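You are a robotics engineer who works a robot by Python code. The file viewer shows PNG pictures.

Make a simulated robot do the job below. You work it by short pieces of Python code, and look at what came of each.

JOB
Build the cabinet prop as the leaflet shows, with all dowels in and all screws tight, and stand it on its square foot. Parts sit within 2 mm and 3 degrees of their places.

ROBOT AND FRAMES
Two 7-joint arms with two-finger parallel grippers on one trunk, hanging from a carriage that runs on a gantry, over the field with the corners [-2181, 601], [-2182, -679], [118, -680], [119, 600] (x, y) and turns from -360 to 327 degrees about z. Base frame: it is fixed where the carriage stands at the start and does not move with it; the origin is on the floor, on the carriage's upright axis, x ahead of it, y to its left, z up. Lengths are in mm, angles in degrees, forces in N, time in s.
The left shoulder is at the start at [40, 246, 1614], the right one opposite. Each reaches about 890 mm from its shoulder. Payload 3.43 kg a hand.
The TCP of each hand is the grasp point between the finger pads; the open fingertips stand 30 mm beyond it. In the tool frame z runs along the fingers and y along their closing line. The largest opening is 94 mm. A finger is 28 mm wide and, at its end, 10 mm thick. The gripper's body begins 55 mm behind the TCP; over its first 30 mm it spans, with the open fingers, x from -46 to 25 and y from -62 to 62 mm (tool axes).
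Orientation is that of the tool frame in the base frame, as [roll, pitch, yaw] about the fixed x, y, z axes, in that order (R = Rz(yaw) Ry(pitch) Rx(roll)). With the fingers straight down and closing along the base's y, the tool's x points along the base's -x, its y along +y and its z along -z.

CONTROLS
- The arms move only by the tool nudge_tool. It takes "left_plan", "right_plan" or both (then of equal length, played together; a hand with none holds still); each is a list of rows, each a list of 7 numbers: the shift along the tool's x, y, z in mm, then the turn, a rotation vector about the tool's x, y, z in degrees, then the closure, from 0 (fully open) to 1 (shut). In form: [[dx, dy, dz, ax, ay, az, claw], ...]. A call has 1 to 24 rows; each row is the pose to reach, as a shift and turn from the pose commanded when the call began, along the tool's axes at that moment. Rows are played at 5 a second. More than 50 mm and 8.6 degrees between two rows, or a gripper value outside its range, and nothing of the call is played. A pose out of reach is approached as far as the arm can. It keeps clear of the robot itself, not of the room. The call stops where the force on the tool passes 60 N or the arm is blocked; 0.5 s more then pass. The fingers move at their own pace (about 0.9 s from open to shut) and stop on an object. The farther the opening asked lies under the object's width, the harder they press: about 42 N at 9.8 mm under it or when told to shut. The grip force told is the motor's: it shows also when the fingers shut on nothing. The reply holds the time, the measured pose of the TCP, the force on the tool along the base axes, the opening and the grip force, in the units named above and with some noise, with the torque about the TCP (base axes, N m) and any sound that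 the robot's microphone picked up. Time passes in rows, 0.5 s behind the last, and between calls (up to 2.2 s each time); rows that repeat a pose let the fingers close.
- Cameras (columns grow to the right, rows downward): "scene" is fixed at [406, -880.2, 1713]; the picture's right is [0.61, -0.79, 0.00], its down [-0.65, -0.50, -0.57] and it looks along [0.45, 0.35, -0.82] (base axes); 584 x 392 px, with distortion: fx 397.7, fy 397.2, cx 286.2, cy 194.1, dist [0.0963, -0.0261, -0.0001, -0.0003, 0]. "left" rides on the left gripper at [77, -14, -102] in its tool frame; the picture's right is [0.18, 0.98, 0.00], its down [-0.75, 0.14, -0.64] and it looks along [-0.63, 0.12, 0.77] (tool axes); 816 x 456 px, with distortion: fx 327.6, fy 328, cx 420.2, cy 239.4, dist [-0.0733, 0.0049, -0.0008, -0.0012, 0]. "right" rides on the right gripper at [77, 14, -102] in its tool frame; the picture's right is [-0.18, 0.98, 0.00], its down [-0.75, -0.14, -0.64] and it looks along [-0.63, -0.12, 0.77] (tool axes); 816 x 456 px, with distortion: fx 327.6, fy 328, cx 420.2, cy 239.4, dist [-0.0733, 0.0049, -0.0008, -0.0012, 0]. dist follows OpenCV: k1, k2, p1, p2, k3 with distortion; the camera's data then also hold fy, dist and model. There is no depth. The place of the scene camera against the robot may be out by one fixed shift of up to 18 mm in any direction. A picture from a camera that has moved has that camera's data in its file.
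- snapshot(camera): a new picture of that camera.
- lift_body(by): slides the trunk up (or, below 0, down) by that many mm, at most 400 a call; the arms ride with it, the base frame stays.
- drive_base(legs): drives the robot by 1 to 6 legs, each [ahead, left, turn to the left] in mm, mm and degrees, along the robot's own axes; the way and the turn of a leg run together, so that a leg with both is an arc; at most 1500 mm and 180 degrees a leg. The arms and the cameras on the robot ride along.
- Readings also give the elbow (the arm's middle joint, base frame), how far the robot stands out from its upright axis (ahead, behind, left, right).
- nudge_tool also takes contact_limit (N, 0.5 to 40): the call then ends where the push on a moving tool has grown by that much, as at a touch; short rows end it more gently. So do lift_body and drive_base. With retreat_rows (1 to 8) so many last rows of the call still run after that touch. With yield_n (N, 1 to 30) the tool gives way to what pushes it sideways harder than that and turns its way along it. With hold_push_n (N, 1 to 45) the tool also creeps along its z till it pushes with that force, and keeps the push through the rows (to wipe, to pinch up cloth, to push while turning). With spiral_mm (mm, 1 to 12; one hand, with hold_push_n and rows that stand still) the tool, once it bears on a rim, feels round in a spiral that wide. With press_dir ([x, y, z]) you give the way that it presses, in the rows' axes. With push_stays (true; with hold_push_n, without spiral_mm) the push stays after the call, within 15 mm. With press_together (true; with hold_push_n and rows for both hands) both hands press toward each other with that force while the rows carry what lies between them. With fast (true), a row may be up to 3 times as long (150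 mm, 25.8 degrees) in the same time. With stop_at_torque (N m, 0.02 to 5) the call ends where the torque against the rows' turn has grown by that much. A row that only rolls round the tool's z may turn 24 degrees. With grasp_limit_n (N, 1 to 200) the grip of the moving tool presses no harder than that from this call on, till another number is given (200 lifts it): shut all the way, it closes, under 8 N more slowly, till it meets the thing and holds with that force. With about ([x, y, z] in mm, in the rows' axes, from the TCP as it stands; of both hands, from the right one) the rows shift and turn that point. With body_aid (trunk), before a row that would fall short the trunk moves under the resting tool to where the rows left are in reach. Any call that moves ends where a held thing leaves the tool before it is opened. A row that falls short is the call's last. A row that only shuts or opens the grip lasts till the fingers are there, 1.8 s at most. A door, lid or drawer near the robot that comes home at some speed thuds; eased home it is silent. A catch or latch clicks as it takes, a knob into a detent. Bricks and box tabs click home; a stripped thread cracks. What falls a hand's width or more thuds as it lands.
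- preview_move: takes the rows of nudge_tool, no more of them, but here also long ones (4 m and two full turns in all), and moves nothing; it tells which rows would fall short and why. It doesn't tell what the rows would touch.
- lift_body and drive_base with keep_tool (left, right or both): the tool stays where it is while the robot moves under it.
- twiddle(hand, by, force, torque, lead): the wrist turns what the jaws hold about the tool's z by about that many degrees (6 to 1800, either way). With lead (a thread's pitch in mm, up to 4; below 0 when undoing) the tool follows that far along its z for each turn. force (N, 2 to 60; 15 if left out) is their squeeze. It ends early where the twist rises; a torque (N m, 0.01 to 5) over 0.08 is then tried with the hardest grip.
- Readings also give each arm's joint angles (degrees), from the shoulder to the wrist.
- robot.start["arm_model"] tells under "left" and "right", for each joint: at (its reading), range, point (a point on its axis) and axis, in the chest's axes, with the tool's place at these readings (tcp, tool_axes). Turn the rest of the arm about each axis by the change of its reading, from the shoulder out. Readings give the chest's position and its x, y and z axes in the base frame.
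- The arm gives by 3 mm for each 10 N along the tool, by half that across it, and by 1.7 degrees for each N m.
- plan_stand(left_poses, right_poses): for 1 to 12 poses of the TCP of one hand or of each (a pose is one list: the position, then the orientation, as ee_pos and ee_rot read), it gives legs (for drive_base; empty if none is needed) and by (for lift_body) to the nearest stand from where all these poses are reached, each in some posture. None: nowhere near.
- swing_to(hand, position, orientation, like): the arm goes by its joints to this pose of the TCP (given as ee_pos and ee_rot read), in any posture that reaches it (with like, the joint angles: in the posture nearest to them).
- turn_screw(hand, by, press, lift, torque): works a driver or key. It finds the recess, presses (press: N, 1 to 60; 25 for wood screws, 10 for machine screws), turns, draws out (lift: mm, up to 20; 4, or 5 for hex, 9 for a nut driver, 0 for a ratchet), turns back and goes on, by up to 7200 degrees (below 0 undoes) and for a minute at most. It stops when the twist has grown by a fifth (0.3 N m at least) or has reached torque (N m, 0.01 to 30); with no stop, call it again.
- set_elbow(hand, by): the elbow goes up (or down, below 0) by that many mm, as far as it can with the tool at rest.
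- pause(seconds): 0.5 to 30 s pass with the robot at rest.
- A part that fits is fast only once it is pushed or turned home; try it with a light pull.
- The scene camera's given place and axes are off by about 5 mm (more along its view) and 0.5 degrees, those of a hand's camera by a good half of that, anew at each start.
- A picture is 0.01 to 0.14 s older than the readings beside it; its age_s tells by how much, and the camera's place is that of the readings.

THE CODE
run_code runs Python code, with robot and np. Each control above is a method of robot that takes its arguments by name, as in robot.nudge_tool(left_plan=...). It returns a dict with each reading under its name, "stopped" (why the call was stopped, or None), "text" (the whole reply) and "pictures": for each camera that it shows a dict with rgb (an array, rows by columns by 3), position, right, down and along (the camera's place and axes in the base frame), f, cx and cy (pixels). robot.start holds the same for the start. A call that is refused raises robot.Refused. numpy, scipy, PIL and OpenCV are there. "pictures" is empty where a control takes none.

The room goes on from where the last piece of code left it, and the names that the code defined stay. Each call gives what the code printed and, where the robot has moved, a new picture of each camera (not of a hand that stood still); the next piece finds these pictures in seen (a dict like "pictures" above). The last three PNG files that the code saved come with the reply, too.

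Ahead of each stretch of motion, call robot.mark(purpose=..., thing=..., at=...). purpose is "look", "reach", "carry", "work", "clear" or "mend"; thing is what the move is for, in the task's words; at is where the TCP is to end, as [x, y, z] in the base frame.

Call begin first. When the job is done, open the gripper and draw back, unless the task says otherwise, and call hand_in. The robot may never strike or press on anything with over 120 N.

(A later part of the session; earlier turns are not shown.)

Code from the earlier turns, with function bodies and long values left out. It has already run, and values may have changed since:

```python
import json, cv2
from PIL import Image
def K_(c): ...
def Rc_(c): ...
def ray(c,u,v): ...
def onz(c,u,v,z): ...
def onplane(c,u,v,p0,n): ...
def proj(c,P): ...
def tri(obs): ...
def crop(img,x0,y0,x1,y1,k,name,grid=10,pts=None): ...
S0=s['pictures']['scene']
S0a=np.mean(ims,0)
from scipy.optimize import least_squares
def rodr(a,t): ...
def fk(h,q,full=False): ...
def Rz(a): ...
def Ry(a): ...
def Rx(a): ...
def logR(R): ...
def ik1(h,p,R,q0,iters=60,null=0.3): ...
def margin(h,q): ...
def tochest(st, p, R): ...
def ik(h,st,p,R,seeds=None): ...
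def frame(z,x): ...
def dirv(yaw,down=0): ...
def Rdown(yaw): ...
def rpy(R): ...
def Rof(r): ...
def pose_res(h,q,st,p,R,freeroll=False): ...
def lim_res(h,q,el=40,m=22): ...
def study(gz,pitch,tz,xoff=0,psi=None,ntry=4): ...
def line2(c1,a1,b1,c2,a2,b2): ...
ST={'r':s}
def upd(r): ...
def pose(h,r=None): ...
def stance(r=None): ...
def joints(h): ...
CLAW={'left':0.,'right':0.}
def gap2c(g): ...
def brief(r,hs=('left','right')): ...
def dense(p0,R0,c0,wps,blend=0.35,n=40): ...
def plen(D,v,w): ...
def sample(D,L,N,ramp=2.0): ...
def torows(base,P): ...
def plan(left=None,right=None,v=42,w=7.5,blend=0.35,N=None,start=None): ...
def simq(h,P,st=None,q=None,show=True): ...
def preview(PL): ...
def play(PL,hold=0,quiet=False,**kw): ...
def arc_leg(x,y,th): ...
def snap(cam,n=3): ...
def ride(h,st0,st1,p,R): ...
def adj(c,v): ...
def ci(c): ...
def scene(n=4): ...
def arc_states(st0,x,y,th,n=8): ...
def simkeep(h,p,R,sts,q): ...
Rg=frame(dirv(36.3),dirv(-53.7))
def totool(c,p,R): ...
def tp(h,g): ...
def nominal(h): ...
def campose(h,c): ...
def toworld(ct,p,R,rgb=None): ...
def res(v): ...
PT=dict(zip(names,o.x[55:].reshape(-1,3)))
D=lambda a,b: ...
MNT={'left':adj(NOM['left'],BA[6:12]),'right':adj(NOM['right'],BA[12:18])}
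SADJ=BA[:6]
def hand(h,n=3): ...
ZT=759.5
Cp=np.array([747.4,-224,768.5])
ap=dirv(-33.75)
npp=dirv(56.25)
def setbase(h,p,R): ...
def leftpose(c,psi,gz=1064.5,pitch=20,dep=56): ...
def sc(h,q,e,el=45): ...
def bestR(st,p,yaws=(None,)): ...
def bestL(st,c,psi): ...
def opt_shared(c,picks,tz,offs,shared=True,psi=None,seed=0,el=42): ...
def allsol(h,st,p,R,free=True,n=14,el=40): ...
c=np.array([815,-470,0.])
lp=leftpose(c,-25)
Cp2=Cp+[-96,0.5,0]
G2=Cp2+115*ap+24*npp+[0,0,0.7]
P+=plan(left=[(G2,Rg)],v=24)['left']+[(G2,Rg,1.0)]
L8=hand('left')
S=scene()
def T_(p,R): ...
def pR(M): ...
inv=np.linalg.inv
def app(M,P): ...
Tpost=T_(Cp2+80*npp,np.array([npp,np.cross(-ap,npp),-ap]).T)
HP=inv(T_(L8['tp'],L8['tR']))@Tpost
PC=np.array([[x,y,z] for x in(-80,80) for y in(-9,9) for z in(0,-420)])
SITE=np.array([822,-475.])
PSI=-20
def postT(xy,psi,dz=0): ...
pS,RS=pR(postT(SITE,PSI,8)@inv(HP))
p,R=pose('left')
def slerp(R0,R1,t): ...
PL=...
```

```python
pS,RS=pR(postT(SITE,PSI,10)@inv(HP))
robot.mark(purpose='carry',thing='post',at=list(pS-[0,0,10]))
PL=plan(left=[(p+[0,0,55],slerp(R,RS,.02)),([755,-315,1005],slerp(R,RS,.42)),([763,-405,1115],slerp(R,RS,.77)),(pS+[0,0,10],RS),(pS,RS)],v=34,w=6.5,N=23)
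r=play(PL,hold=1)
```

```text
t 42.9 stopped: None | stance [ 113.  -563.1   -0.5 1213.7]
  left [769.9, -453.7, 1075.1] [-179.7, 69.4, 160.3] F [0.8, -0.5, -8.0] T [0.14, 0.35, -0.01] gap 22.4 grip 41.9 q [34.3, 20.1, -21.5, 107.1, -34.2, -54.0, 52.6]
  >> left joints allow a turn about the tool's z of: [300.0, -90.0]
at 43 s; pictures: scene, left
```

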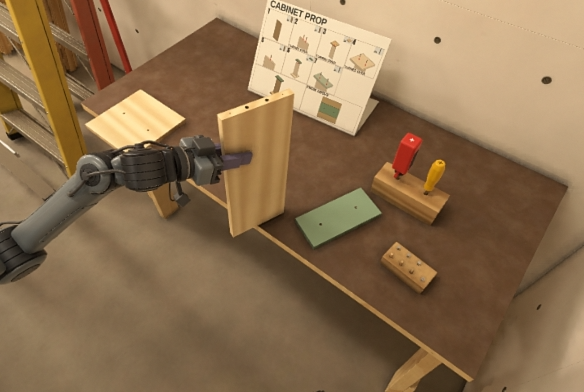

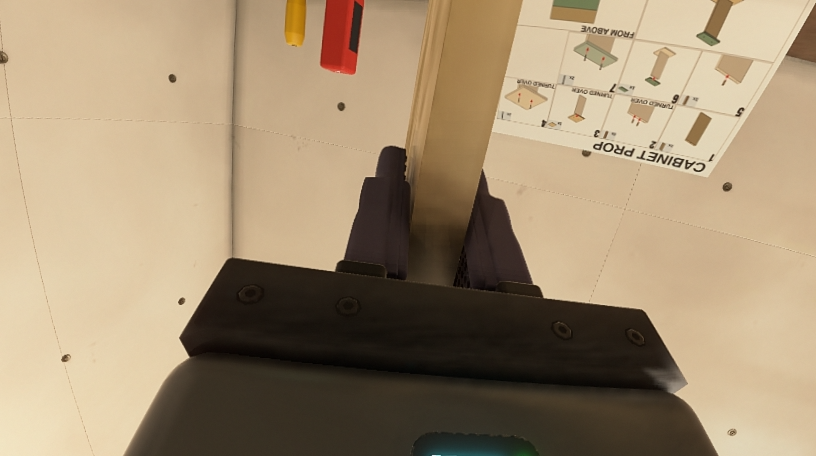

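```python
from scipy.ndimage import map_coordinates, gaussian_filter
def box_edges(lo,hi):
    E=[]
    for ax in range(3):
        o=[i for i in range(3) if i!=ax]
        for s1 in(0,1):
            for s2 in(0,1):
                a=np.zeros(3);a[o[0]]=(lo,hi)[s1][o[0]];a[o[1]]=(lo,hi)[s2][o[1]];b=a.copy();a[ax]=lo[ax];b[ax]=hi[ax]
                n1=np.zeros(3);n1[o[0]]=2*s1-1;n2=np.zeros(3);n2[o[1]]=2*s2-1;E.append((a,b,n1,n2))
    return E
def hits_box(o,P,M,lo,hi,eps=0.6):
    Mi=inv(M);o=app(Mi,o)[0];P=app(Mi,P);d=P-o;L=np.linalg.norm(d,axis=1);d=d/L[:,None];d[np.abs(d)<1e-9]=1e-9
    t1=(np.array(lo)-o)/d;t2=(np.array(hi)-o)/d;tn=np.minimum(t1,t2).max(1);tf=np.maximum(t1,t2).min(1);return (tn<tf)&(tf>0)&(tn<L-eps)
def hand_boxes(h):
    M=T_(*pose(h));g=ST['r'][h+'_finger_gap']/2
    return [(M,[-17,g-3,-56],[17,g+19,33]),(M,[-17,-g-19,-56],[17,-g+3,33]),(M,[-50,-66,-200],[30,66,-52]),(M,[25,-35,-135],[100,35,-85]) ]
def edge_meas(c,M,E,rng=3,step=6,occ=(),thr=3,sil_only=False):
    img=gaussian_filter(np.asarray(c['rgb'],float),(0.6,0.6,0));H,W=img.shape[:2];o=np.array(c['position']);out=[]
    ol=app(inv(M),o)[0]
    for a,b,n1,n2 in E:
        v1=(ol-a)@n1>0;v2=(ol-a)@n2>0
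        if not(v1 or v2) or (sil_only and v1 and v2): continue
        t=np.linspace(0.03,0.97,200);X=a+(b-a)*t[:,None];Xw=app(M,X);Q=(Xw-o)@Rc_(c);ok=(Q[:,2]>15)&(np.hypot(Q[:,0],Q[:,1])<1.7*Q[:,2])
        for Mo,lo,hi in occ:
            if np.all((app(inv(Mo),o)[0]>lo)&(app(inv(Mo),o)[0]<hi)): continue
            ok&=~hits_box(o,Xw,Mo,lo,hi)
        if ok.sum()<2: continue
        X=X[ok];Xw=Xw[ok];uv=proj(c,Xw);tg=proj(c,Xw+M[:3,:3]@(b-a)*1e-3)-uv;tg/=np.linalg.norm(tg,axis=1)[:,None]+1e-12;last=None
        for x,p_,t_ in zip(X,uv,tg):
            if not(rng+2<p_[0]<W-rng-3 and rng+2<p_[1]<H-rng-3): continue
            if last is not None and np.linalg.norm(p_-last)<step: continue
            last=p_;n=np.array([-t_[1],t_[0]]);ss=np.arange(-rng-.5,rng+.51,.25)
            G=p_+ss[:,None,None]*n+np.array([-1.5,0,1.5])[None,:,None]*t_
            pr=np.stack([map_coordinates(img[...,k],[G[...,1],G[...,0]],order=1).mean(1) for k in range(3)],1)
            g=np.linalg.norm(pr[4:]-pr[:-4],axis=1);sm=ss[2:-2];i=g.argmax()
            if g[i]<thr or i in(0,len(g)-1): continue
            j=slice(max(i-3,0),i+4);w=np.clip(g[j]-0.6*g[i],0,None);out.append((x,p_+n*(sm[j]@w/w.sum()),n))
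    return out
def dT(v): return T_(v[:3],cv2.Rodrigues(np.radians(np.array(v[3:6],float)))[0])
def fit(cs,M0,E,sig=(3,3,3,1,1,1),occ=(),rngs=(4,2.5,1.5),pts=(),wts=None,show=None,**kw):
    v=np.zeros(6)
    for rng in rngs:
        ms=[edge_meas(c,M0@dT(v),E,rng,occ=occ,**kw) for c in cs]
        Z=[(c,np.array([m[0] for m in mm]),np.array([m[1] for m in mm]),np.array([m[2] for m in mm]),(wts or [1]*9)[i]) for i,(c,mm) in enumerate(zip(cs,ms)) if mm]
        def res(v):
            M=M0@dT(v);e=[w*((proj(c,app(M,X))-U)*Nn).sum(1) for c,X,U,Nn,w in Z]
            e=[np.sign(x)*np.sqrt(2*np.log1p((x/.5)**2)/2) for x in e]
            return np.concatenate(e+[v/np.array(sig)]+[3*(proj(c,app(M,x))[0]-uv) for c,x,uv in pts])
        o=least_squares(res,v);v=o.x
    M=M0@dT(v);sd=np.sqrt(np.diag(inv(o.jac.T@o.jac)))
    print('fit d',v.round(2),'sd',sd.round(2),[(len(X),round(float(np.median(np.abs(((proj(c,app(M,X))-U)*Nn).sum(1)))),2)) for c,X,U,Nn,w in Z])
    if show:
        ims=[]
        for c,X,U,Nn,w in Z:
            H,W=c['rgb'].shape[:2];x0,y0=np.maximum(U.min(0)-15,0).astype(int);x1,y1=np.minimum(U.max(0)+15,[W,H]).astype(int);k=max(1,min(6,int(600/(y1-y0)),int(800/(x1-x0))))
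            a=crop(c['rgb'],x0,y0,x1,y1,k,None,0)
            for p_ in proj(c,app(M,X)): cv2.circle(a,(int((p_[0]-x0+.5)*k),int((p_[1]-y0+.5)*k)),1,(255,0,255),-1)
            ims.append(a)
        Hh=max(a.shape[0] for a in ims);Image.fromarray(np.hstack([np.pad(a,((0,Hh-a.shape[0]),(0,4),(0,0))) for a in ims])).save(show)
    return M
EPOST=box_edges([-80,-9,-420],[80,9,0])
L9=hand('left',4);S=scene()
M0=T_(L9['tp'],L9['tR'])@HP
print(M0[:3,3],rpy(M0[:3,:3]))
M=fit([S],M0,EPOST,occ=hand_boxes('left'),sig=(5,5,5,2,2,2),show='b.png');print(M[:3,3],rpy(M[:3,:3]))
M=fit([L9],M0,EPOST,occ=hand_boxes('left'),sig=(2,1,.5,1,1,1),rngs=(6,3,1.5));print(M[:3,3],rpy(M[:3,:3]))
a=crop(L9['rgb'],490,0,816,185,4,None,0);Image.fromarray(a[::-1,::-1]).save('a.png')
```

```text
[ 823.47 -473.   1190.29] [ -0.26   0.33 -19.89]
fit d [ 9.1  -2.43 -3.86  0.5   3.38  0.58] sd [0.81 1.69 1.73 0.13 0.11 0.26] [(82, 0.11)]
[ 831.17 -478.39 1186.39] [  0.26   3.7  -19.3 ]
fit d [ 2.44 -1.26 -0.01  0.41  1.98 -0.05] sd [1.18 0.32 0.5  0.1  0.43 0.04] [(77, 0.09)]
[ 825.33 -475.02 1190.27] [  0.15   2.31 -19.94]
at 43 s; pictures: b.png, a.png
```

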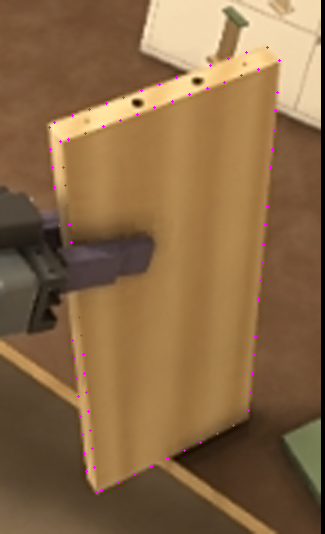

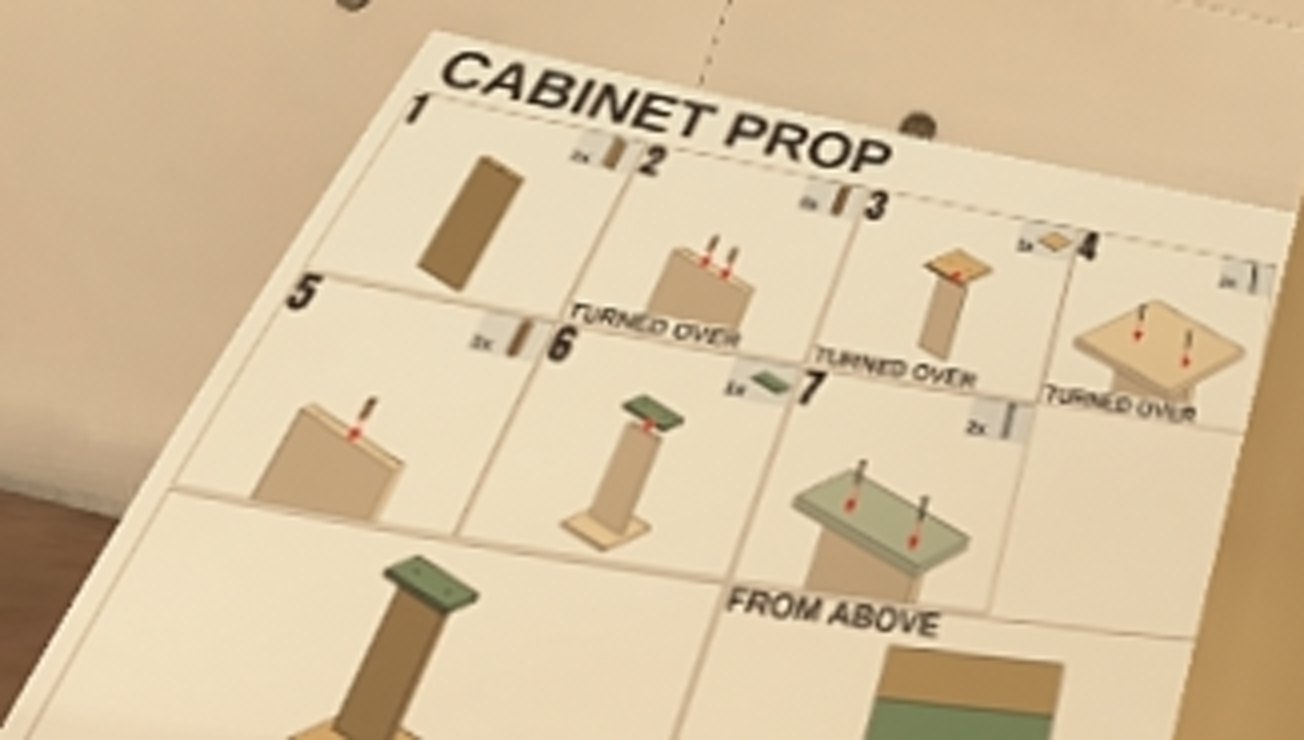

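```python
Ma=fit([S,L9],M0@dT([7,-1,-2,.4,3.3,0]),EPOST,occ=hand_boxes('left'),sig=(5,5,5,2,2,2));print(Ma[:3,3],rpy(Ma[:3,:3]))
r=upd(robot.pause(seconds=1.0));brief(r,('left',))
L9=hand('left',4);S=scene()
Mb=fit([S,L9],Ma,EPOST,occ=hand_boxes('left'),sig=(5,5,5,2,2,2));print(Mb[:3,3],rpy(Mb[:3,:3]))
```

```text
fit d [-3.21 -0.08 -3.   -0.05 -0.85 -0.05] sd [0.4  0.18 0.31 0.06 0.12 0.04] [(63, 0.21), (78, 0.08)]
[ 826.48 -475.24 1185.47] [  0.09   2.78 -19.94]
t 43.9 stopped: None | stance [ 112.8 -563.1   -0.5 1213.6]
  left [768.4, -456.1, 1074.8] [-179.4, 69.8, 160.7] F [0.1, 0.7, -7.2] T [0.12, 0.33, 0.01] gap 22.4 grip 42.4 q [34.0, 20.3, -21.8, 107.2, -33.1, -53.6, 52.1]
fit d [ 6.45  2.6  -3.62 -0.23  0.68  0.29] sd [0.36 0.26 0.34 0.09 0.09 0.06] [(81, 0.08), (25, 0.19)]
[ 833.25 -474.93 1181.54] [ -0.12   3.45 -19.65]
at 44 s; pictures: scene
```

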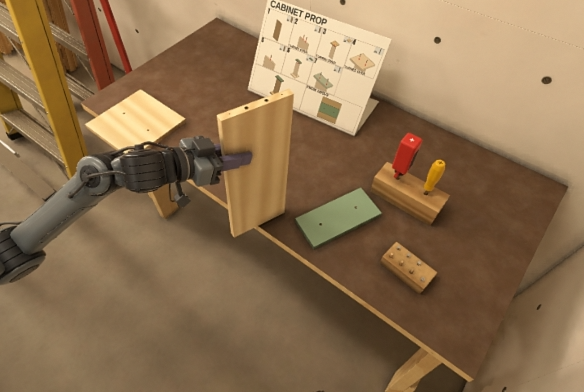

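```python
Mb=fit([S],M0@dT([9,-2.4,-3.8,.5,3.4,.6]),EPOST,occ=hand_boxes('left'),sig=(9,9,9,2,2,2));print(Mb[:3,3],rpy(Mb[:3,:3]))
def intool(c): d=dict(MNT[c['h']]);d['rgb']=c['rgb'];return d
def hand_boxes_t(h): return [(np.eye(4),lo,hi) for M,lo,hi in hand_boxes(h)]
H8=fit([intool(L8)],HP,EPOST,occ=hand_boxes_t('left'),sig=(2,2,.3,1,1,1),rngs=(6,3,1.5))
H9=fit([intool(L9)],HP@dT([6,0,-2,0,3,0]),EPOST,occ=hand_boxes_t('left'),sig=(2,2,.3,1,2,1),rngs=(6,3,1.5))
for H in(H8,H9): print(inv(H)[:3,3],rpy((inv(HP)@H)[:3,:3]))
```

```text
fit d [-0.27  0.99 -1.9  -0.2  -0.34 -0.11] sd [0.97 1.76 1.78 0.14 0.11 0.27] [(82, 0.09)]
[ 831.05 -477.26 1184.58] [  0.06   3.39 -19.4 ]
fit d [-0.05 -0.29 -0.    0.13 -0.3  -0.08] sd [1.21 0.29 0.3  0.1  0.45 0.04] [(77, 0.05)]
fit d [-0.06 -0.36 -0.    0.11  0.29  0.01] sd [1.3  0.33 0.3  0.11 0.47 0.04] [(73, 0.08)]
[ -56.43   -0.34 -115.25] [ 0.13 -0.3  -0.08]
[ -55.21   -0.15 -116.91] [0.11 3.29 0.01]
at 44 s; pictures: none, as the robot has not moved
```

```python
HP=H9.copy()
p,R=pose('left');pS,RS=pR(postT(SITE,PSI,2)@inv(HP));print(pS,rpy(RS),p)
robot.mark(purpose='carry',thing='post',at=list(pS-[0,0,2]))
PL=plan(left=[(pS+[0,0,3],RS)],v=4,w=1.2);P2=plan(left=[(pS-[0,0,7],RS)],v=1.2,start={'left':(pS+[0,0,3],RS)})
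r=play({'left':PL['left']+P2['left']},contact_limit=4)
```

```text
[ 770.07 -456.26 1064.59] [179.76  73.07 159.8 ] [ 768.4 -456.1 1074.8]
t 46.7 stopped: stopped in row 11 (left hand): the force on the tool changed by as much as was asked; the commanded pose now lies on the row's line, as far along as the tool got | stance [ 113.1 -563.    -0.5 1213.6]
  left [770.1, -455.6, 1065.0] [178.4, 73.1, 158.6] F [1.6, 0.4, -4.4] T [0.07, -0.14, 0.02] gap 22.4 grip 41.8 q [31.9, 22.6, -25.3, 107.6, -23.2, -49.6, 46.4]
  >> left joints allow a turn about the tool's z of: [300.0, -90.0]
  >> stopped in row 11 (left hand): the force on the tool changed by as much as was asked; the commanded pose now lies on the row's line, as far along as the tool got
at 47 s; pictures: scene, left
```

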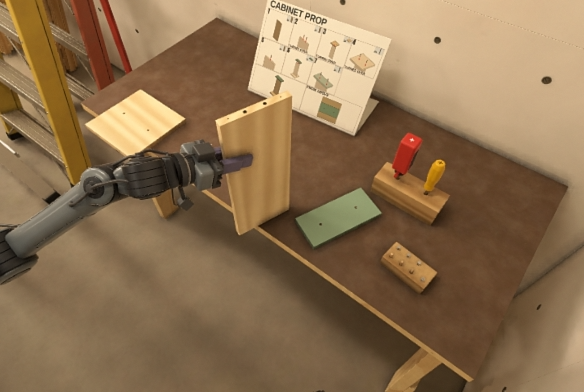

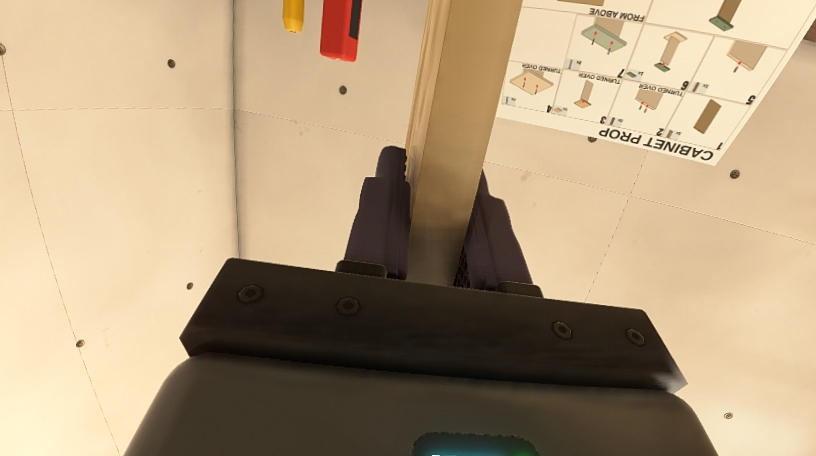

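```python
S=scene();M=fit([S],T_(*pose('left'))@HP,EPOST,occ=hand_boxes('left'),sig=(9,9,9,2,2,2));print(M[:3,3],rpy(M[:3,:3]))
robot.mark(purpose='reach',thing='dowel',at=[928,-809,822])
leg=arc_leg(115,-644,28);print(leg)
r=upd(robot.drive_base(legs=[leg],keep_tool='left'));brief(r)
S=scene();M=fit([S],T_(*pose('left'))@HP,EPOST,occ=hand_boxes('left'),sig=(9,9,9,2,2,2));print(M[:3,3],rpy(M[:3,:3]))
```

```text
fit d [ 5.33  0.9  -4.21  0.25  0.45  0.39] sd [0.84 1.77 1.89 0.14 0.11 0.29] [(75, 0.1)]
[ 827.06 -475.92 1177.73] [  0.65   0.42 -19.5 ]
[-17.587766630862273, -79.95202236761105, 28.5]
t 51.5 stopped: None | stance [ 114.6 -643.8   27.7 1213.9]
  left [770.0, -456.1, 1064.9] [178.9, 73.8, 159.0] F [1.1, -0.1, -4.1] T [0.14, 0.04, 0.05] gap 22.4 grip 42.5 q [47.2, -0.3, -36.5, 79.1, -30.8, -32.6, 38.6]
  right [613.1, -727.1, 706.6] [-180.0, 0.0, -152.0] F [0.0, -0.2, -0.2] T [0.02, 0.01, 0.03] gap 94.1 grip 0.1 q [-4.6, -0.6, 9.4, 103.3, 1.0, -98.6, -10.4]
fit d [ 5.79  0.05 -3.92  0.39  0.86  0.47] sd [0.79 1.74 1.85 0.13 0.1  0.28] [(76, 0.08)]
[ 825.88 -476.69 1178.65] [  0.62   0.13 -19.5 ]
at 51 s; pictures: scene, right
```

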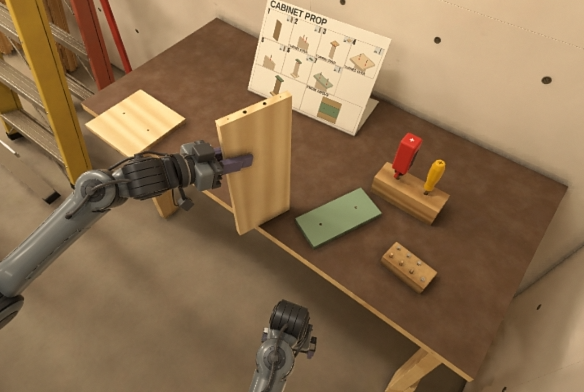

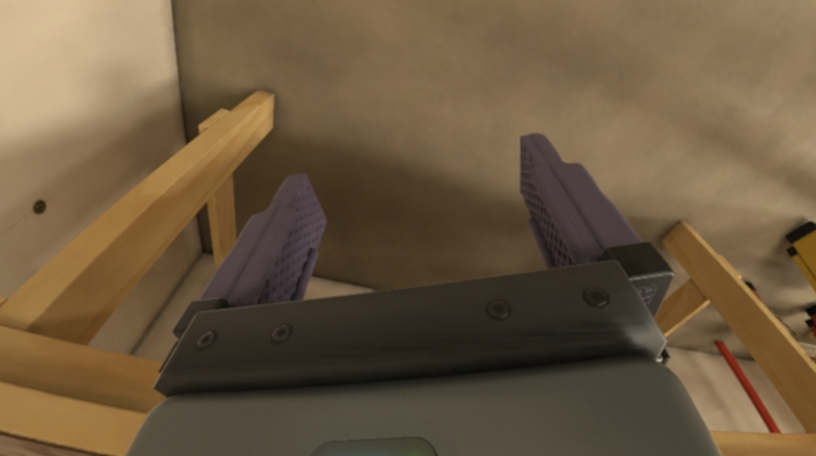

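```python
Rd=Rdown(-6)
PL=plan(right=[([690,-750,885],Rdown(15),gap2c(60)),([905,-808,885],Rd,gap2c(30))]);q=simq('right',PL['right']);pv=preview(PL)
if 'every row' in pv['text']:
    r=play(PL,hold=1);R5=hand('right',6);crop(R5['rgb'],230,20,560,220,4,'a.png')
```

```text
right rows 12 err 28.1 min margins [ 62.  23. 127.  34.  74.   1. 161.] end q [  48.   19.   16.   52.    1. -103.    8.]
preview: right hand would fall short: row 2, 3, 4, 5, 6, 7, 8, 9, 10, 11, 12 (row 2: the arm would meet the robot's body; short by 27.0 mm and 2.0 degrees; another posture of the arm reaches the last pose; with body_aid the robot looks for a place from which the rows are in reach)
at 51 s; pictures: scene
```

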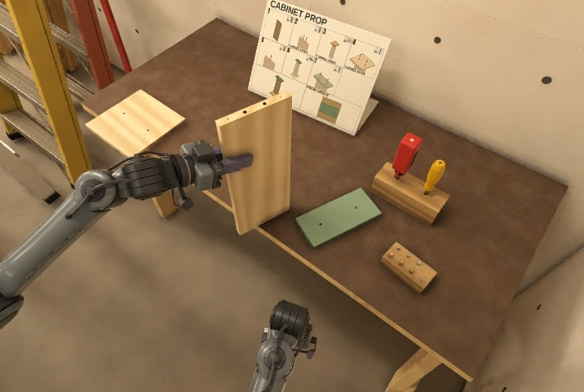

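```python
def pv_poses(h,P,show=True):
    r=robot.preview_move(**{h+'_plan':torows(pose(h),[(p,R,CLAW[h]) for p,R in P])});
    if show: print('   ',r['text'][:260])
    return r
p,R=pose('right')
for yaw in (28,-30,-62,118,80):
    P=[(p,Rdown(yaw))]+[(p+[0,0,dz],Rdown(yaw)) for dz in range(10,130,10)]
    print(yaw);pv_poses('right',P)
q=joints('right')
for dz in range(10,130,20): q,e=ik1('right',*tochest(stance(),p+[0,0,dz],R),q,null=0);print(dz,q.round(),round(e,1))
```

```text
28
    right hand would fall short: row 3, 4, 5, 6, 7, 8, 9, 10, 11, 12, 13 (row 3: the arm would meet the robot's body; short by 6.0 mm and 0.0 degrees; another posture of the arm reaches the last pose; with body_aid the robot looks for a place from which the rows a
-30
    right hand would fall short: row 12, 13 (row 12: joint 6 at its end (1 is at the shoulder); short by 8.0 mm and 0.0 degrees; another posture of the arm reaches the last pose; with body_aid the robot looks for a place from which the rows are in reach)
-62
    right hand would fall short: row 12, 13 (row 12: joint 6 at its end (1 is at the shoulder); short by 8.0 mm and 0.0 degrees; another posture of the arm reaches the last pose; with body_aid the robot looks for a place from which the rows are in reach)
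118
    right hand would fall short: row 12, 13 (row 12: joint 6 at its end (1 is at the shoulder); short by 8.0 mm and 0.0 degrees; another posture of the arm reaches the last pose; with body_aid the robot looks for a place from which the rows are in reach)
80
    right hand would fall short: row 12, 13 (row 12: joint 6 at its end (1 is at the shoulder); short by 8.0 mm and 0.0 degrees; another posture of the arm reaches the last pose; with body_aid the robot looks for a place from which the rows are in reach)
10 [  -4.   -0.    9.  104.    1. -100.  -10.] 0.0
30 [  -4.   -0.    9.  107.    1. -103.  -10.] 0.0
50 [  -3.   -0.    9.  110.    1. -107.  -10.] 0.0
70 [  -2.   -0.    9.  112.    1. -110.  -10.] 0.0
90 [  -1.    0.    9.  114.    1. -113.  -10.] 0.0
110 [  -1.   -0.    9.  117.    0. -114.  -10.] 6.9
at 51 s; pictures: scene
```

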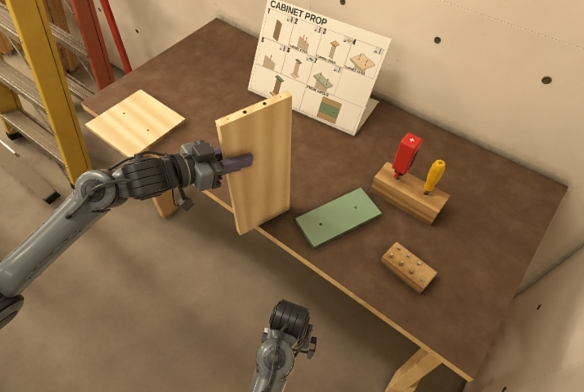

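```python
def Rtilt(yaw,tilt): return frame(dirv(yaw,90-tilt),-dirv(yaw))
PL=plan(right=[([715,-760,880],Rtilt(14,32),gap2c(60)),([912,-808,862],Rd,gap2c(28))]);q=simq('right',PL['right']);pv=preview(PL)
print(np.array([x[0] for x in PL['right']]).round())
if 'every row' in pv['text']:
    r=play(PL,hold=1);R5=hand('right',6);crop(R5['rgb'],230,20,560,220,4,'a.png')
```

```text
right rows 12 err 0.0 min margins [ 62.  23. 131.  26.  70.  13. 156.] end q [ 50.  19.  13.  45.  13. -98.  -2.]
preview: every row is in reach
[[ 618. -729.  716.]
 [ 634. -734.  742.]
 [ 653. -740.  775.]
 [ 673. -746.  809.]
 [ 695. -753.  841.]
 [ 725. -762.  864.]
 [ 762. -771.  874.]
 [ 800. -781.  872.]
 [ 837. -790.  869.]
 [ 874. -799.  866.]
 [ 902. -806.  863.]
 [ 912. -808.  862.]]
t 55.2 stopped: None | stance [ 114.6 -643.7   27.7 1213.6]
  right [910.7, -809.8, 862.5] [179.9, 0.1, 174.2] F [0.0, 0.1, -0.2] T [0.02, 0.02, 0.02] gap 27.5 grip 0.0 q [48.7, 19.3, 16.0, 47.5, 2.0, -98.9, 7.0]
  >> right joints allow a turn about the tool's z of: [220.0, -230.0]
at 55 s; pictures: scene, right, a.png
```

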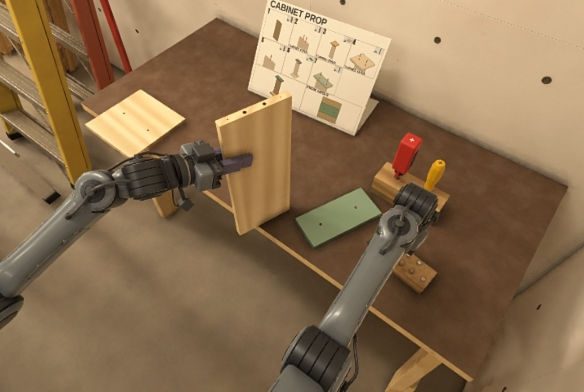

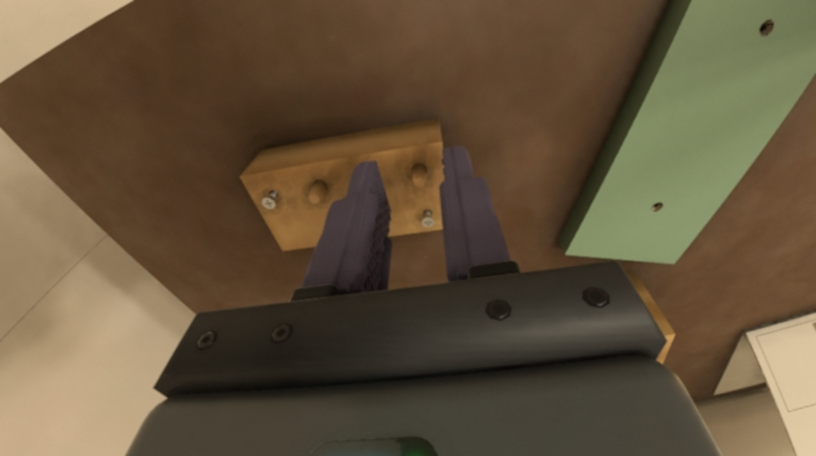

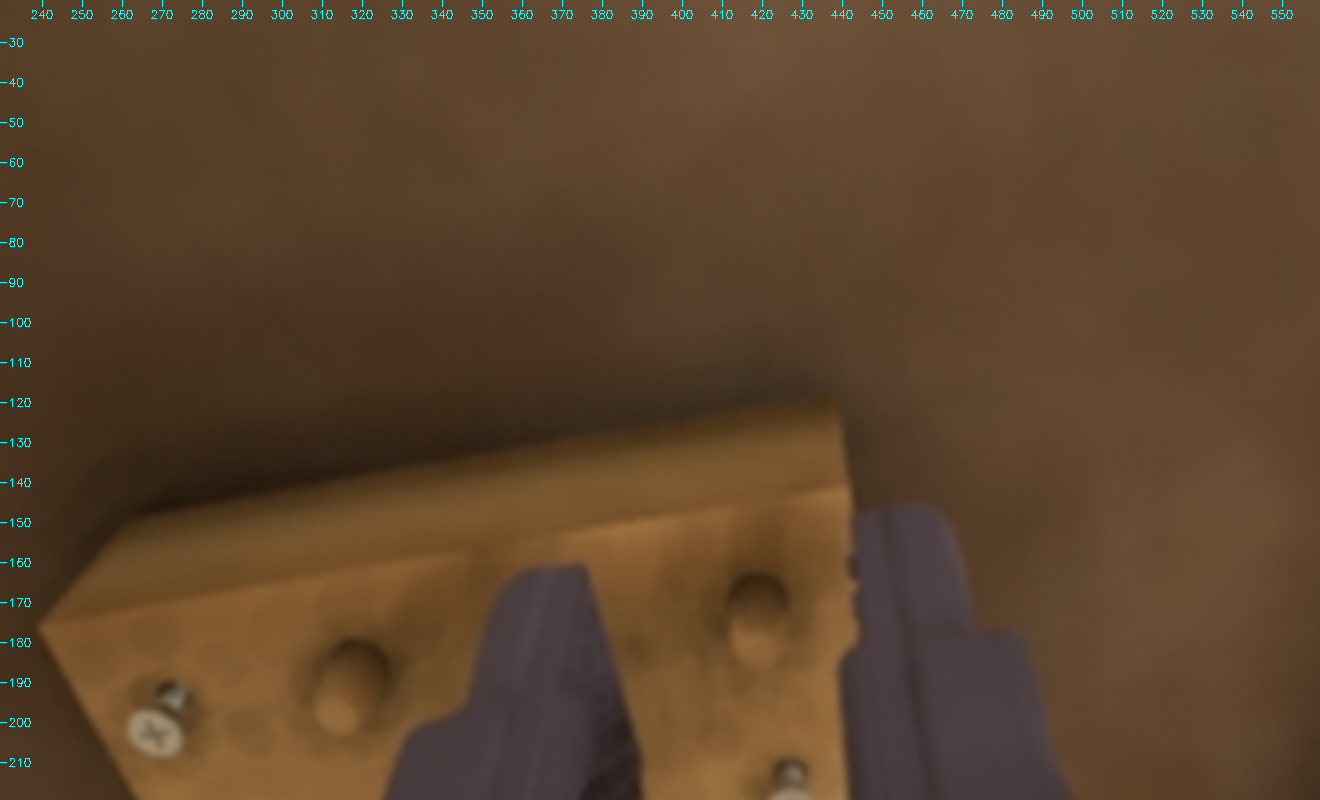

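```python
S0c=adj(dict(S0,rgb=S0a),SADJ)
def enh(img,lo=None,hi=None):
    g=np.asarray(img,float);lo=np.percentile(g,1) if lo is None else lo;hi=np.percentile(g,99.7) if hi is None else hi;return np.clip((g-lo)/(hi-lo),0,1)*255
def zoom(c,u,v,r=20,k=12,pts=None,grid=5):
    img=np.array(c['rgb'],float);x0,y0,x1,y1=[int(a) for a in(u-r,v-r,u+r,v+r)];x0=max(x0,0);y0=max(y0,0);img[y0:y1,x0:x1]=enh(img[y0:y1,x0:x1]);return crop(img,x0,y0,x1,y1,k,None,grid,pts)
def sheet(ims,name):
    Hh=max(a.shape[0] for a in ims);Image.fromarray(np.hstack([np.pad(a,((0,Hh-a.shape[0]),(0,4),(0,0))) for a in ims])).save(name)
sheet([zoom(R5,419,175,18,10),zoom(R5,317,191,18,10),zoom(R5,270,199,18,10),zoom(R5,427,218,18,10)],'a.png')
cor={'NR':[(R5,239.3,175.8),(S0c,422.7,288.7)],'NL':[(R5,442,141),(S0c,382,256)],'FR':[(R5,281,251),(S0c,437,272)],'NRb':[(R5,262,149.5),(S0c,419.5,293.5)],'NLb':[(R5,439,119.5),(S0c,380,260.5)]}
for k,o in cor.items(): print(k,tri(o),onz(R5,*o[0][1:],ZT+(0 if 'b' in k else 30)))
```

```text
NR (array([ 896.59, -910.98,  800.14]), [np.float64(0.1754932787317328), np.float64(0.17549327873207743)]) [ 900.2  -918.98  789.5 ]
NL (array([ 906.81, -794.18,  807.92]), [np.float64(0.25787231551690254), np.float64(0.25787231551714557)]) [ 914.64 -794.99  789.5 ]
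FR (array([ 955.  , -918.18,  801.46]), [np.float64(0.8969247794316887), np.float64(0.8969247794316515)]) [ 962.41 -927.61  789.5 ]
NRb (array([ 897.8 , -911.26,  765.57]), [np.float64(1.3114839846615687), np.float64(1.3114839846615354)]) [ 898.31 -914.29  759.5 ]
NLb (array([ 903.49, -794.22,  787.77]), [np.float64(0.7636845441051516), np.float64(0.7636845441051436)]) [ 913.33 -794.89  759.5 ]
at 55 s; pictures: a.png
```

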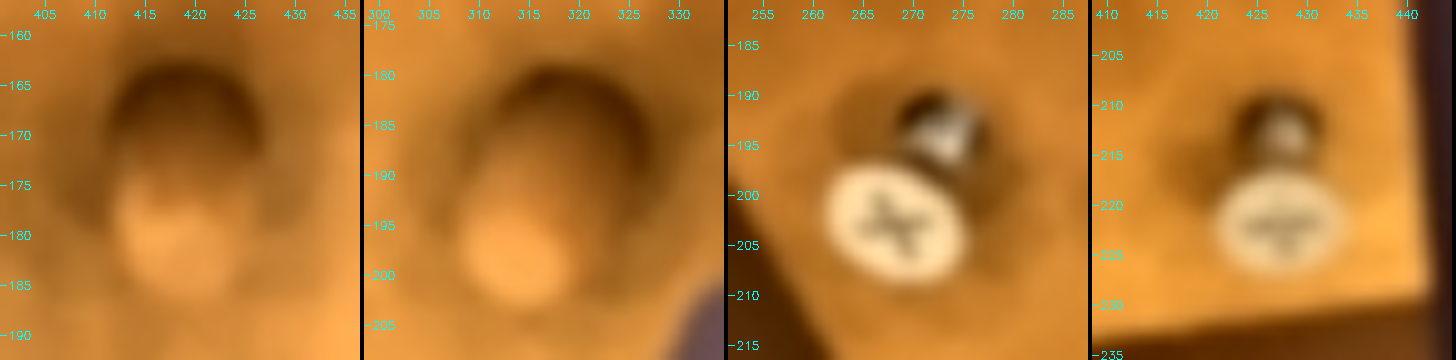

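```python
def res(v):
    M=T_([v[0],v[1],ZT],Rz(v[2]));L,W,H=v[3:6];e=[]
    for X,uv,w in [([-W/2,-L/2,H],(239.3,175.8),1),([-W/2,L/2,H],(442,141),1),([W/2,-L/2,H],(281,251),1),([W/2,L/2,H],(442.3,229.3),1),([-W/2,-L/2,0],(262,149.5),.5),([-W/2,L/2,0],(439,119.5),.4)]:
        e+=list(w*(proj(R5,app(M,X))[0]-uv))
    return e
o=least_squares(res,[935,-855,-7,120,60,36]);print(o.x,o.cost);HOLD=T_([o.x[0],o.x[1],ZT],Rz(o.x[2]));HZ=ZT+o.x[5]
def vert(c,base,top,z):
    b=onz(c,*base,z);oo,d=ray(c,*top);t=((b-oo)[:2]@d[:2])/(d[:2]@d[:2]);return b,(oo+t*d)
for n,b,t_ in [('d1',(419,170),(418.3,181.3)),('d3',(318.7,186.7),(313.7,198)),('s4',(273,193.7),(268.2,202.8)),('s1',(427,213),(427.4,221.9))]:
    B,Tp=vert(R5,b,t_,HZ);print(n,B,Tp,app(inv(HOLD),B)[0])
# diameters
print(np.linalg.norm(onz(R5,411.3,170,HZ)-onz(R5,426.7,170,HZ)),np.linalg.norm(onz(R5,421,222,HZ+10)-onz(R5,434,222,HZ+10)))
```

```text
[ 935.47 -860.02   -7.74  118.32   60.99   35.07] 35.395299324700105
d1 [ 925.84 -811.78  794.57] [ 925.72 -812.15  807.38] [-16.04  46.51  35.07]
d3 [ 919.25 -872.77  794.57] [ 919.27 -872.75  806.9 ] [-14.35 -14.82  35.07]
s4 [ 915.42 -902.36  794.57] [ 915.77 -902.13  804.13] [-14.15 -44.65  35.07]
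s1 [ 956.53 -815.55  794.57] [ 956.55 -815.48  803.92] [14.88 46.91 35.07]
8.899962970297427 7.965059801709163
at 55 s; pictures: none, as the robot has not moved
```

```python
def res(v):
    M=T_([v[0],v[1],ZT],Rz(v[2]));L,W,H=v[3:6];e=[]
    for X,uv,w in [([-W/2,-L/2,H],(239.3,175.8),1),([-W/2,L/2,H],(442,141),1),([W/2,-L/2,H],(281,251),1),([-W/2,-L/2,0],(262,149.5),.5),([-W/2,L/2,0],(439,119.5),.2)]:
        e+=list(w*(proj(R5,app(M,X))[0]-uv))
    return e
o=least_squares(res,[935,-855,-7,120,60,36]);print(o.x,o.cost,o.fun);HOLD=T_([o.x[0],o.x[1],ZT],Rz(o.x[2]));HZ=ZT+o.x[5]
for n,b,t_ in [('d1',(419,170),(418.3,181.3)),('d3',(318.7,186.7),(313.7,198)),('s4',(273,193.7),(268.2,202.8)),('s1',(427,213),(427.4,221.9))]:
    B,Tp=vert(R5,b,t_,HZ);print(n,B,Tp,app(inv(HOLD),B)[0])
# green plate from both cameras, as a check of heights
print('green',onz(R5,563,253,ZT+18),onz(R5,676,263.5,ZT+18),PT['gFR'],PT['gFL'],onz(R5,767,27.5,ZT+18),onz(R5,657.5,207,ZT+18))
print('table',onz(R5,0,83,ZT),onz(R5,132,0,ZT),onz(R5,195,312,ZT))
```

```text
[ 934.93 -858.2    -6.76  120.77   60.22   36.25] 0.9046350625963302 [-0.61  0.11  0.06  0.4   0.84 -0.49 -0.37 -0.18 -0.04 -0.38]
d1 [ 925.23 -811.6   795.75] [ 925.12 -811.97  808.47] [-15.12  45.14  36.25]
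d3 [ 918.68 -872.17  795.75] [ 918.71 -872.15  807.99] [-14.49 -15.78  36.25]
s4 [ 914.89 -901.55  795.75] [ 915.23 -901.32  805.24] [-14.81 -45.41  36.25]
s1 [ 955.71 -815.34  795.75] [ 955.73 -815.28  805.03] [15.59 45.01 36.25]
green [1035.92 -725.69  777.5 ] [1077.69 -629.68  777.5 ] [1037.56 -723.72  778.19] [1075.33 -632.28  778.12] [ 901.82 -611.91  777.5 ] [1009.74 -657.1   777.5 ]
table [  799.36 -1059.31   759.5 ] [ 798.83 -935.47  759.5 ] [ 1034.12 -1090.4    759.5 ]
at 55 s; pictures: none, as the robot has not moved
```

```python
HOLD=T_([935.0,-858.2,ZT],Rz(-6.6))
def slot(i,j): return app(HOLD,[-15+30*i,45.2-30*j,36.2])[0]
D1=np.array([925.2,-811.8,828.5]);Rd=Rdown(-6.6)
robot.mark(purpose='reach',thing='dowel',at=list(D1))
setbase('right',R5['tp'],R5['tR'])
PL=plan(right=[(D1+[0,0,24],Rd,gap2c(20)),(D1,Rd)],v=9);r=play(PL,hold=1)
R6=hand('right',6);c=intool(R6)
sheet([zoom(R6,410,165,45,8,pts=proj(c,[[0,0,30],[0,0,32.8],[0,0,20.2]]),grid=10)],'a.png');print(proj(c,[[0,0,30],[0,0,32.8],[0,0,20.2]]))
```

```text
t 57.2 stopped: None | stance [ 114.5 -643.7   27.7 1213.6]
  right [925.1, -810.4, 827.7] [179.9, -0.1, 173.4] F [-0.7, 0.0, -0.2] T [-0.01, 0.02, -0.01] gap 20.6 grip 0.0 q [53.7, 20.7, 14.7, 33.3, 1.8, -89.6, 7.6]
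  >> right joints allow a turn about the tool's z of: [190.0, -210.0]
[[414.87 180.91]
 [414.93 177.85]
 [414.62 192.34]]
at 57 s; pictures: scene, right, a.png
```

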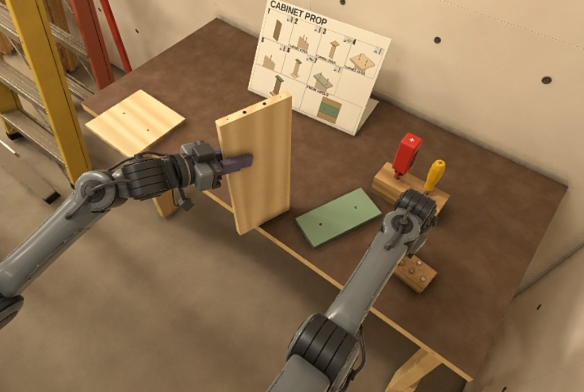

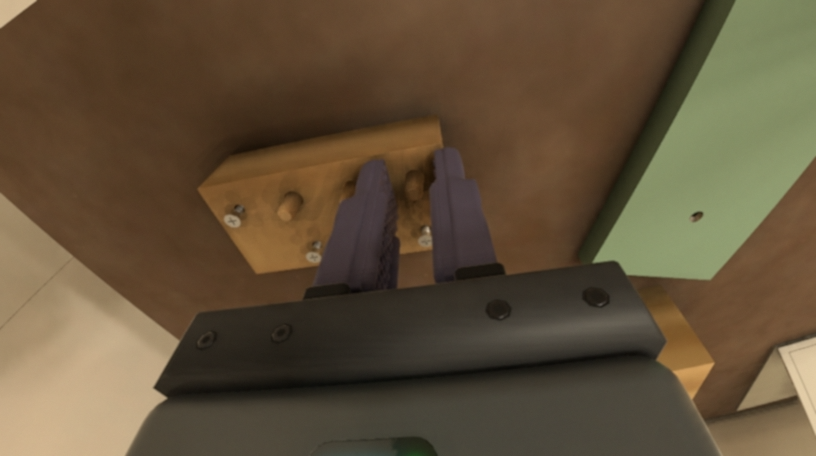

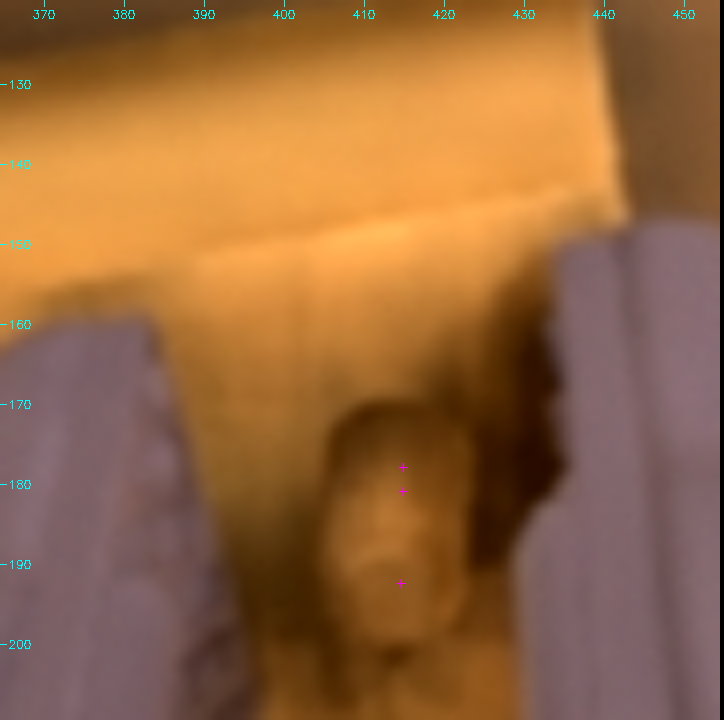

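```python
p,R=pose('right')
r=play({'right':[(p,R,1.0)]},hold=1)
if 3<r['right_finger_gap']<12:
    robot.mark(purpose='carry',thing='dowel',at=[843,-483,1215])
    p,R=pose('right');r=play(plan(right=[(p+[0,0,32],R)],v=10))
    R7=hand('right',6);c=intool(R7)
    sheet([zoom(R7,412,175,45,8,pts=proj(c,[[0,0,30],[0,0,50],[0,0,20]]),grid=10)],'a.png')
```

```text
t 58.1 stopped: None | stance [ 114.5 -643.7   27.7 1213.6]
  right [926.5, -810.9, 827.7] [179.9, -0.1, 173.4] F [0.1, -0.4, 0.0] T [-0.01, -0.02, -0.01] gap 6.2 grip 41.5 q [53.9, 20.7, 14.6, 32.9, 1.8, -89.4, 7.7]
  >> right joints allow a turn about the tool's z of: [190.0, -210.0]
t 59.8 stopped: None | stance [ 114.5 -643.7   27.7 1213.6]
  right [925.2, -809.6, 858.7] [179.9, 0.1, 173.4] F [0.8, -0.5, -0.6] T [-0.03, 0.02, 0.02] gap 6.2 grip 41.8 q [53.4, 20.6, 14.6, 38.8, 2.1, -94.9, 7.6]
  >> right joints allow a turn about the tool's z of: [200.0, -220.0]
at 60 s; pictures: scene, right, a.png
```

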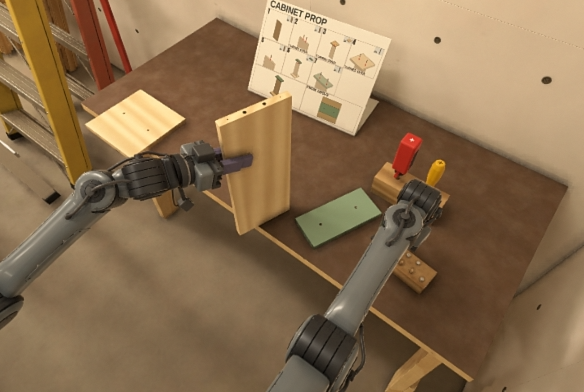

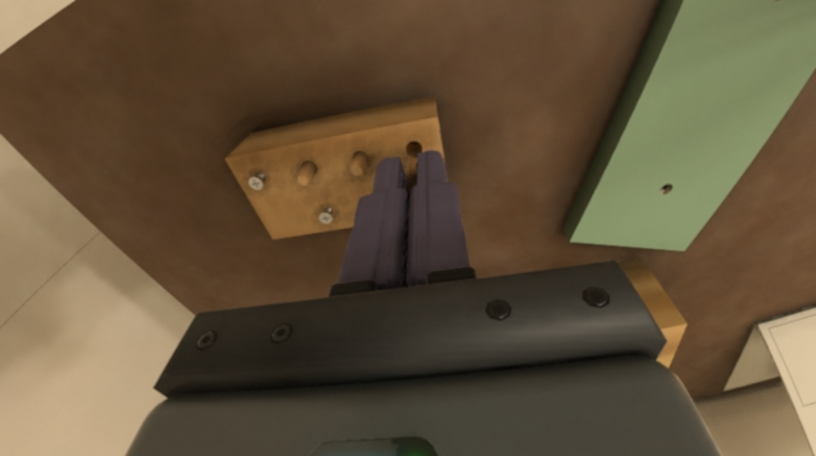

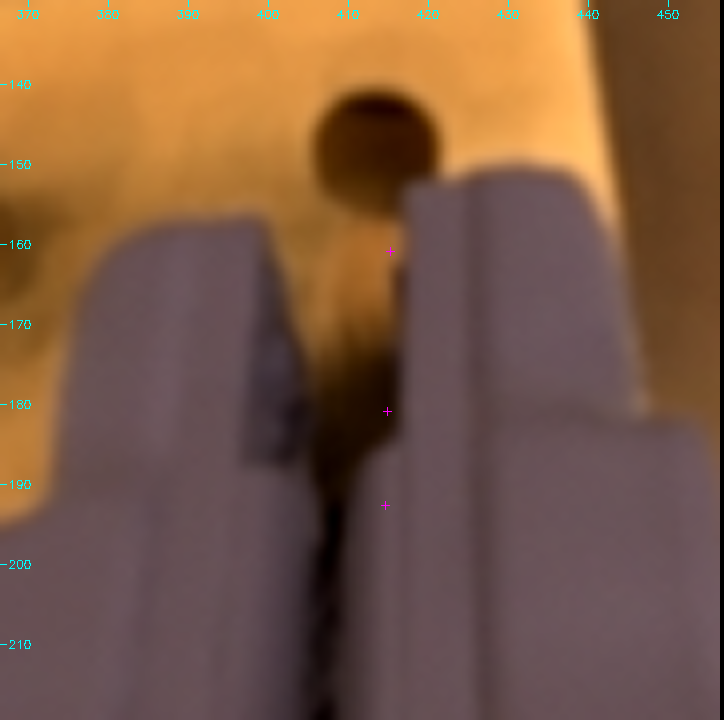

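```python
r=upd(robot.lift_body(by=305,keep_tool='left'));brief(r)
TPOST=postT((824,-475.5),-19.7,0.5)
Ri=Rdown(-22)
hov=app(TPOST,[22.2,0,0])[0]+[0,0,49+26]-dirv(-20)*12
PL=plan(right=[([900,-690,1240],Rdown(-20)),(hov,Ri)]);q=simq('right',PL['right']);pv=preview(PL);print(hov)
```

```text
t 64.8 stopped: None | stance [ 114.2 -642.8   27.7 1518.5]
  left [768.3, -455.2, 1065.7] [178.3, 75.4, 158.5] F [1.3, -0.3, -1.8] T [-0.24, -0.47, 0.0] gap 22.4 grip 42.0 q [41.5, -10.0, -47.8, 28.5, -9.9, 13.1, 19.6]
  right [924.4, -809.8, 1164.5] [179.8, 0.0, 173.3] F [-0.7, 0.5, -1.4] T [0.01, 0.01, 0.01] gap 6.2 grip 42.1 q [53.0, 21.0, 15.7, 39.1, -3.9, -95.0, 12.6]
right rows 11 err 0.0 min margins [106.  18. 132.  36.  69.   8. 130.] end q [  64.   -5.   -6.   38.   15. -103.   42.]
preview: every row is in reach
[ 833.62 -478.88 1255.  ]
at 65 s; pictures: scene, right
```

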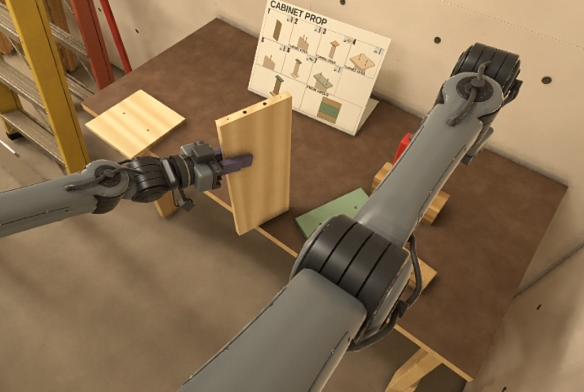

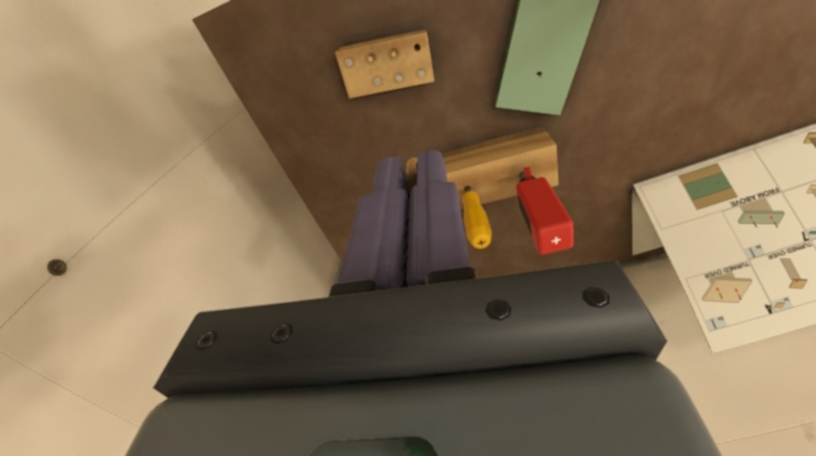

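```python
R8=hand('right',6)
hov=app(TPOST,[22.2,0,0])[0]+[0,0,49+24]
PL=plan(right=[([900,-690,1238],Rdown(-20)),(hov,Ri)]);pv=preview(PL)
if 'every row' in pv['text']:
    r=play(PL,hold=1);brief(r,('left',));R9=hand('right',6);S=scene()
    sheet([zoom(R9,412,110,100,4,pts=proj(R9,app(TPOST,[[22.2,0,0],[-22.2,0,0],[-58,0,0]])),grid=10)],'a.png')
```

```text
preview: every row is in reach
t 67.4 stopped: None | stance [ 114.1 -642.8   27.7 1518.5]
  right [846.8, -482.4, 1253.4] [-179.7, -0.3, 157.8] F [0.3, -0.5, 0.3] T [0.03, 0.01, 0.0] gap 6.2 grip 41.6 q [67.1, -4.1, -4.1, 31.9, 12.9, -99.7, 42.8]
  >> right joints allow a turn about the tool's z of: [150.0, -260.0]
t 67.4 stopped: None | stance [ 114.1 -642.8   27.7 1518.5]
  left [769.5, -456.2, 1066.0] [178.4, 75.2, 158.5] F [1.2, 0.9, -4.3] T [-0.17, -0.33, 0.02] gap 22.4 grip 42.2 q [41.6, -9.9, -47.8, 28.6, -9.9, 13.0, 19.6]
  >> right joints allow a turn about the tool's z of: [150.0, -260.0]
at 67 s; pictures: scene, right, a.png
```

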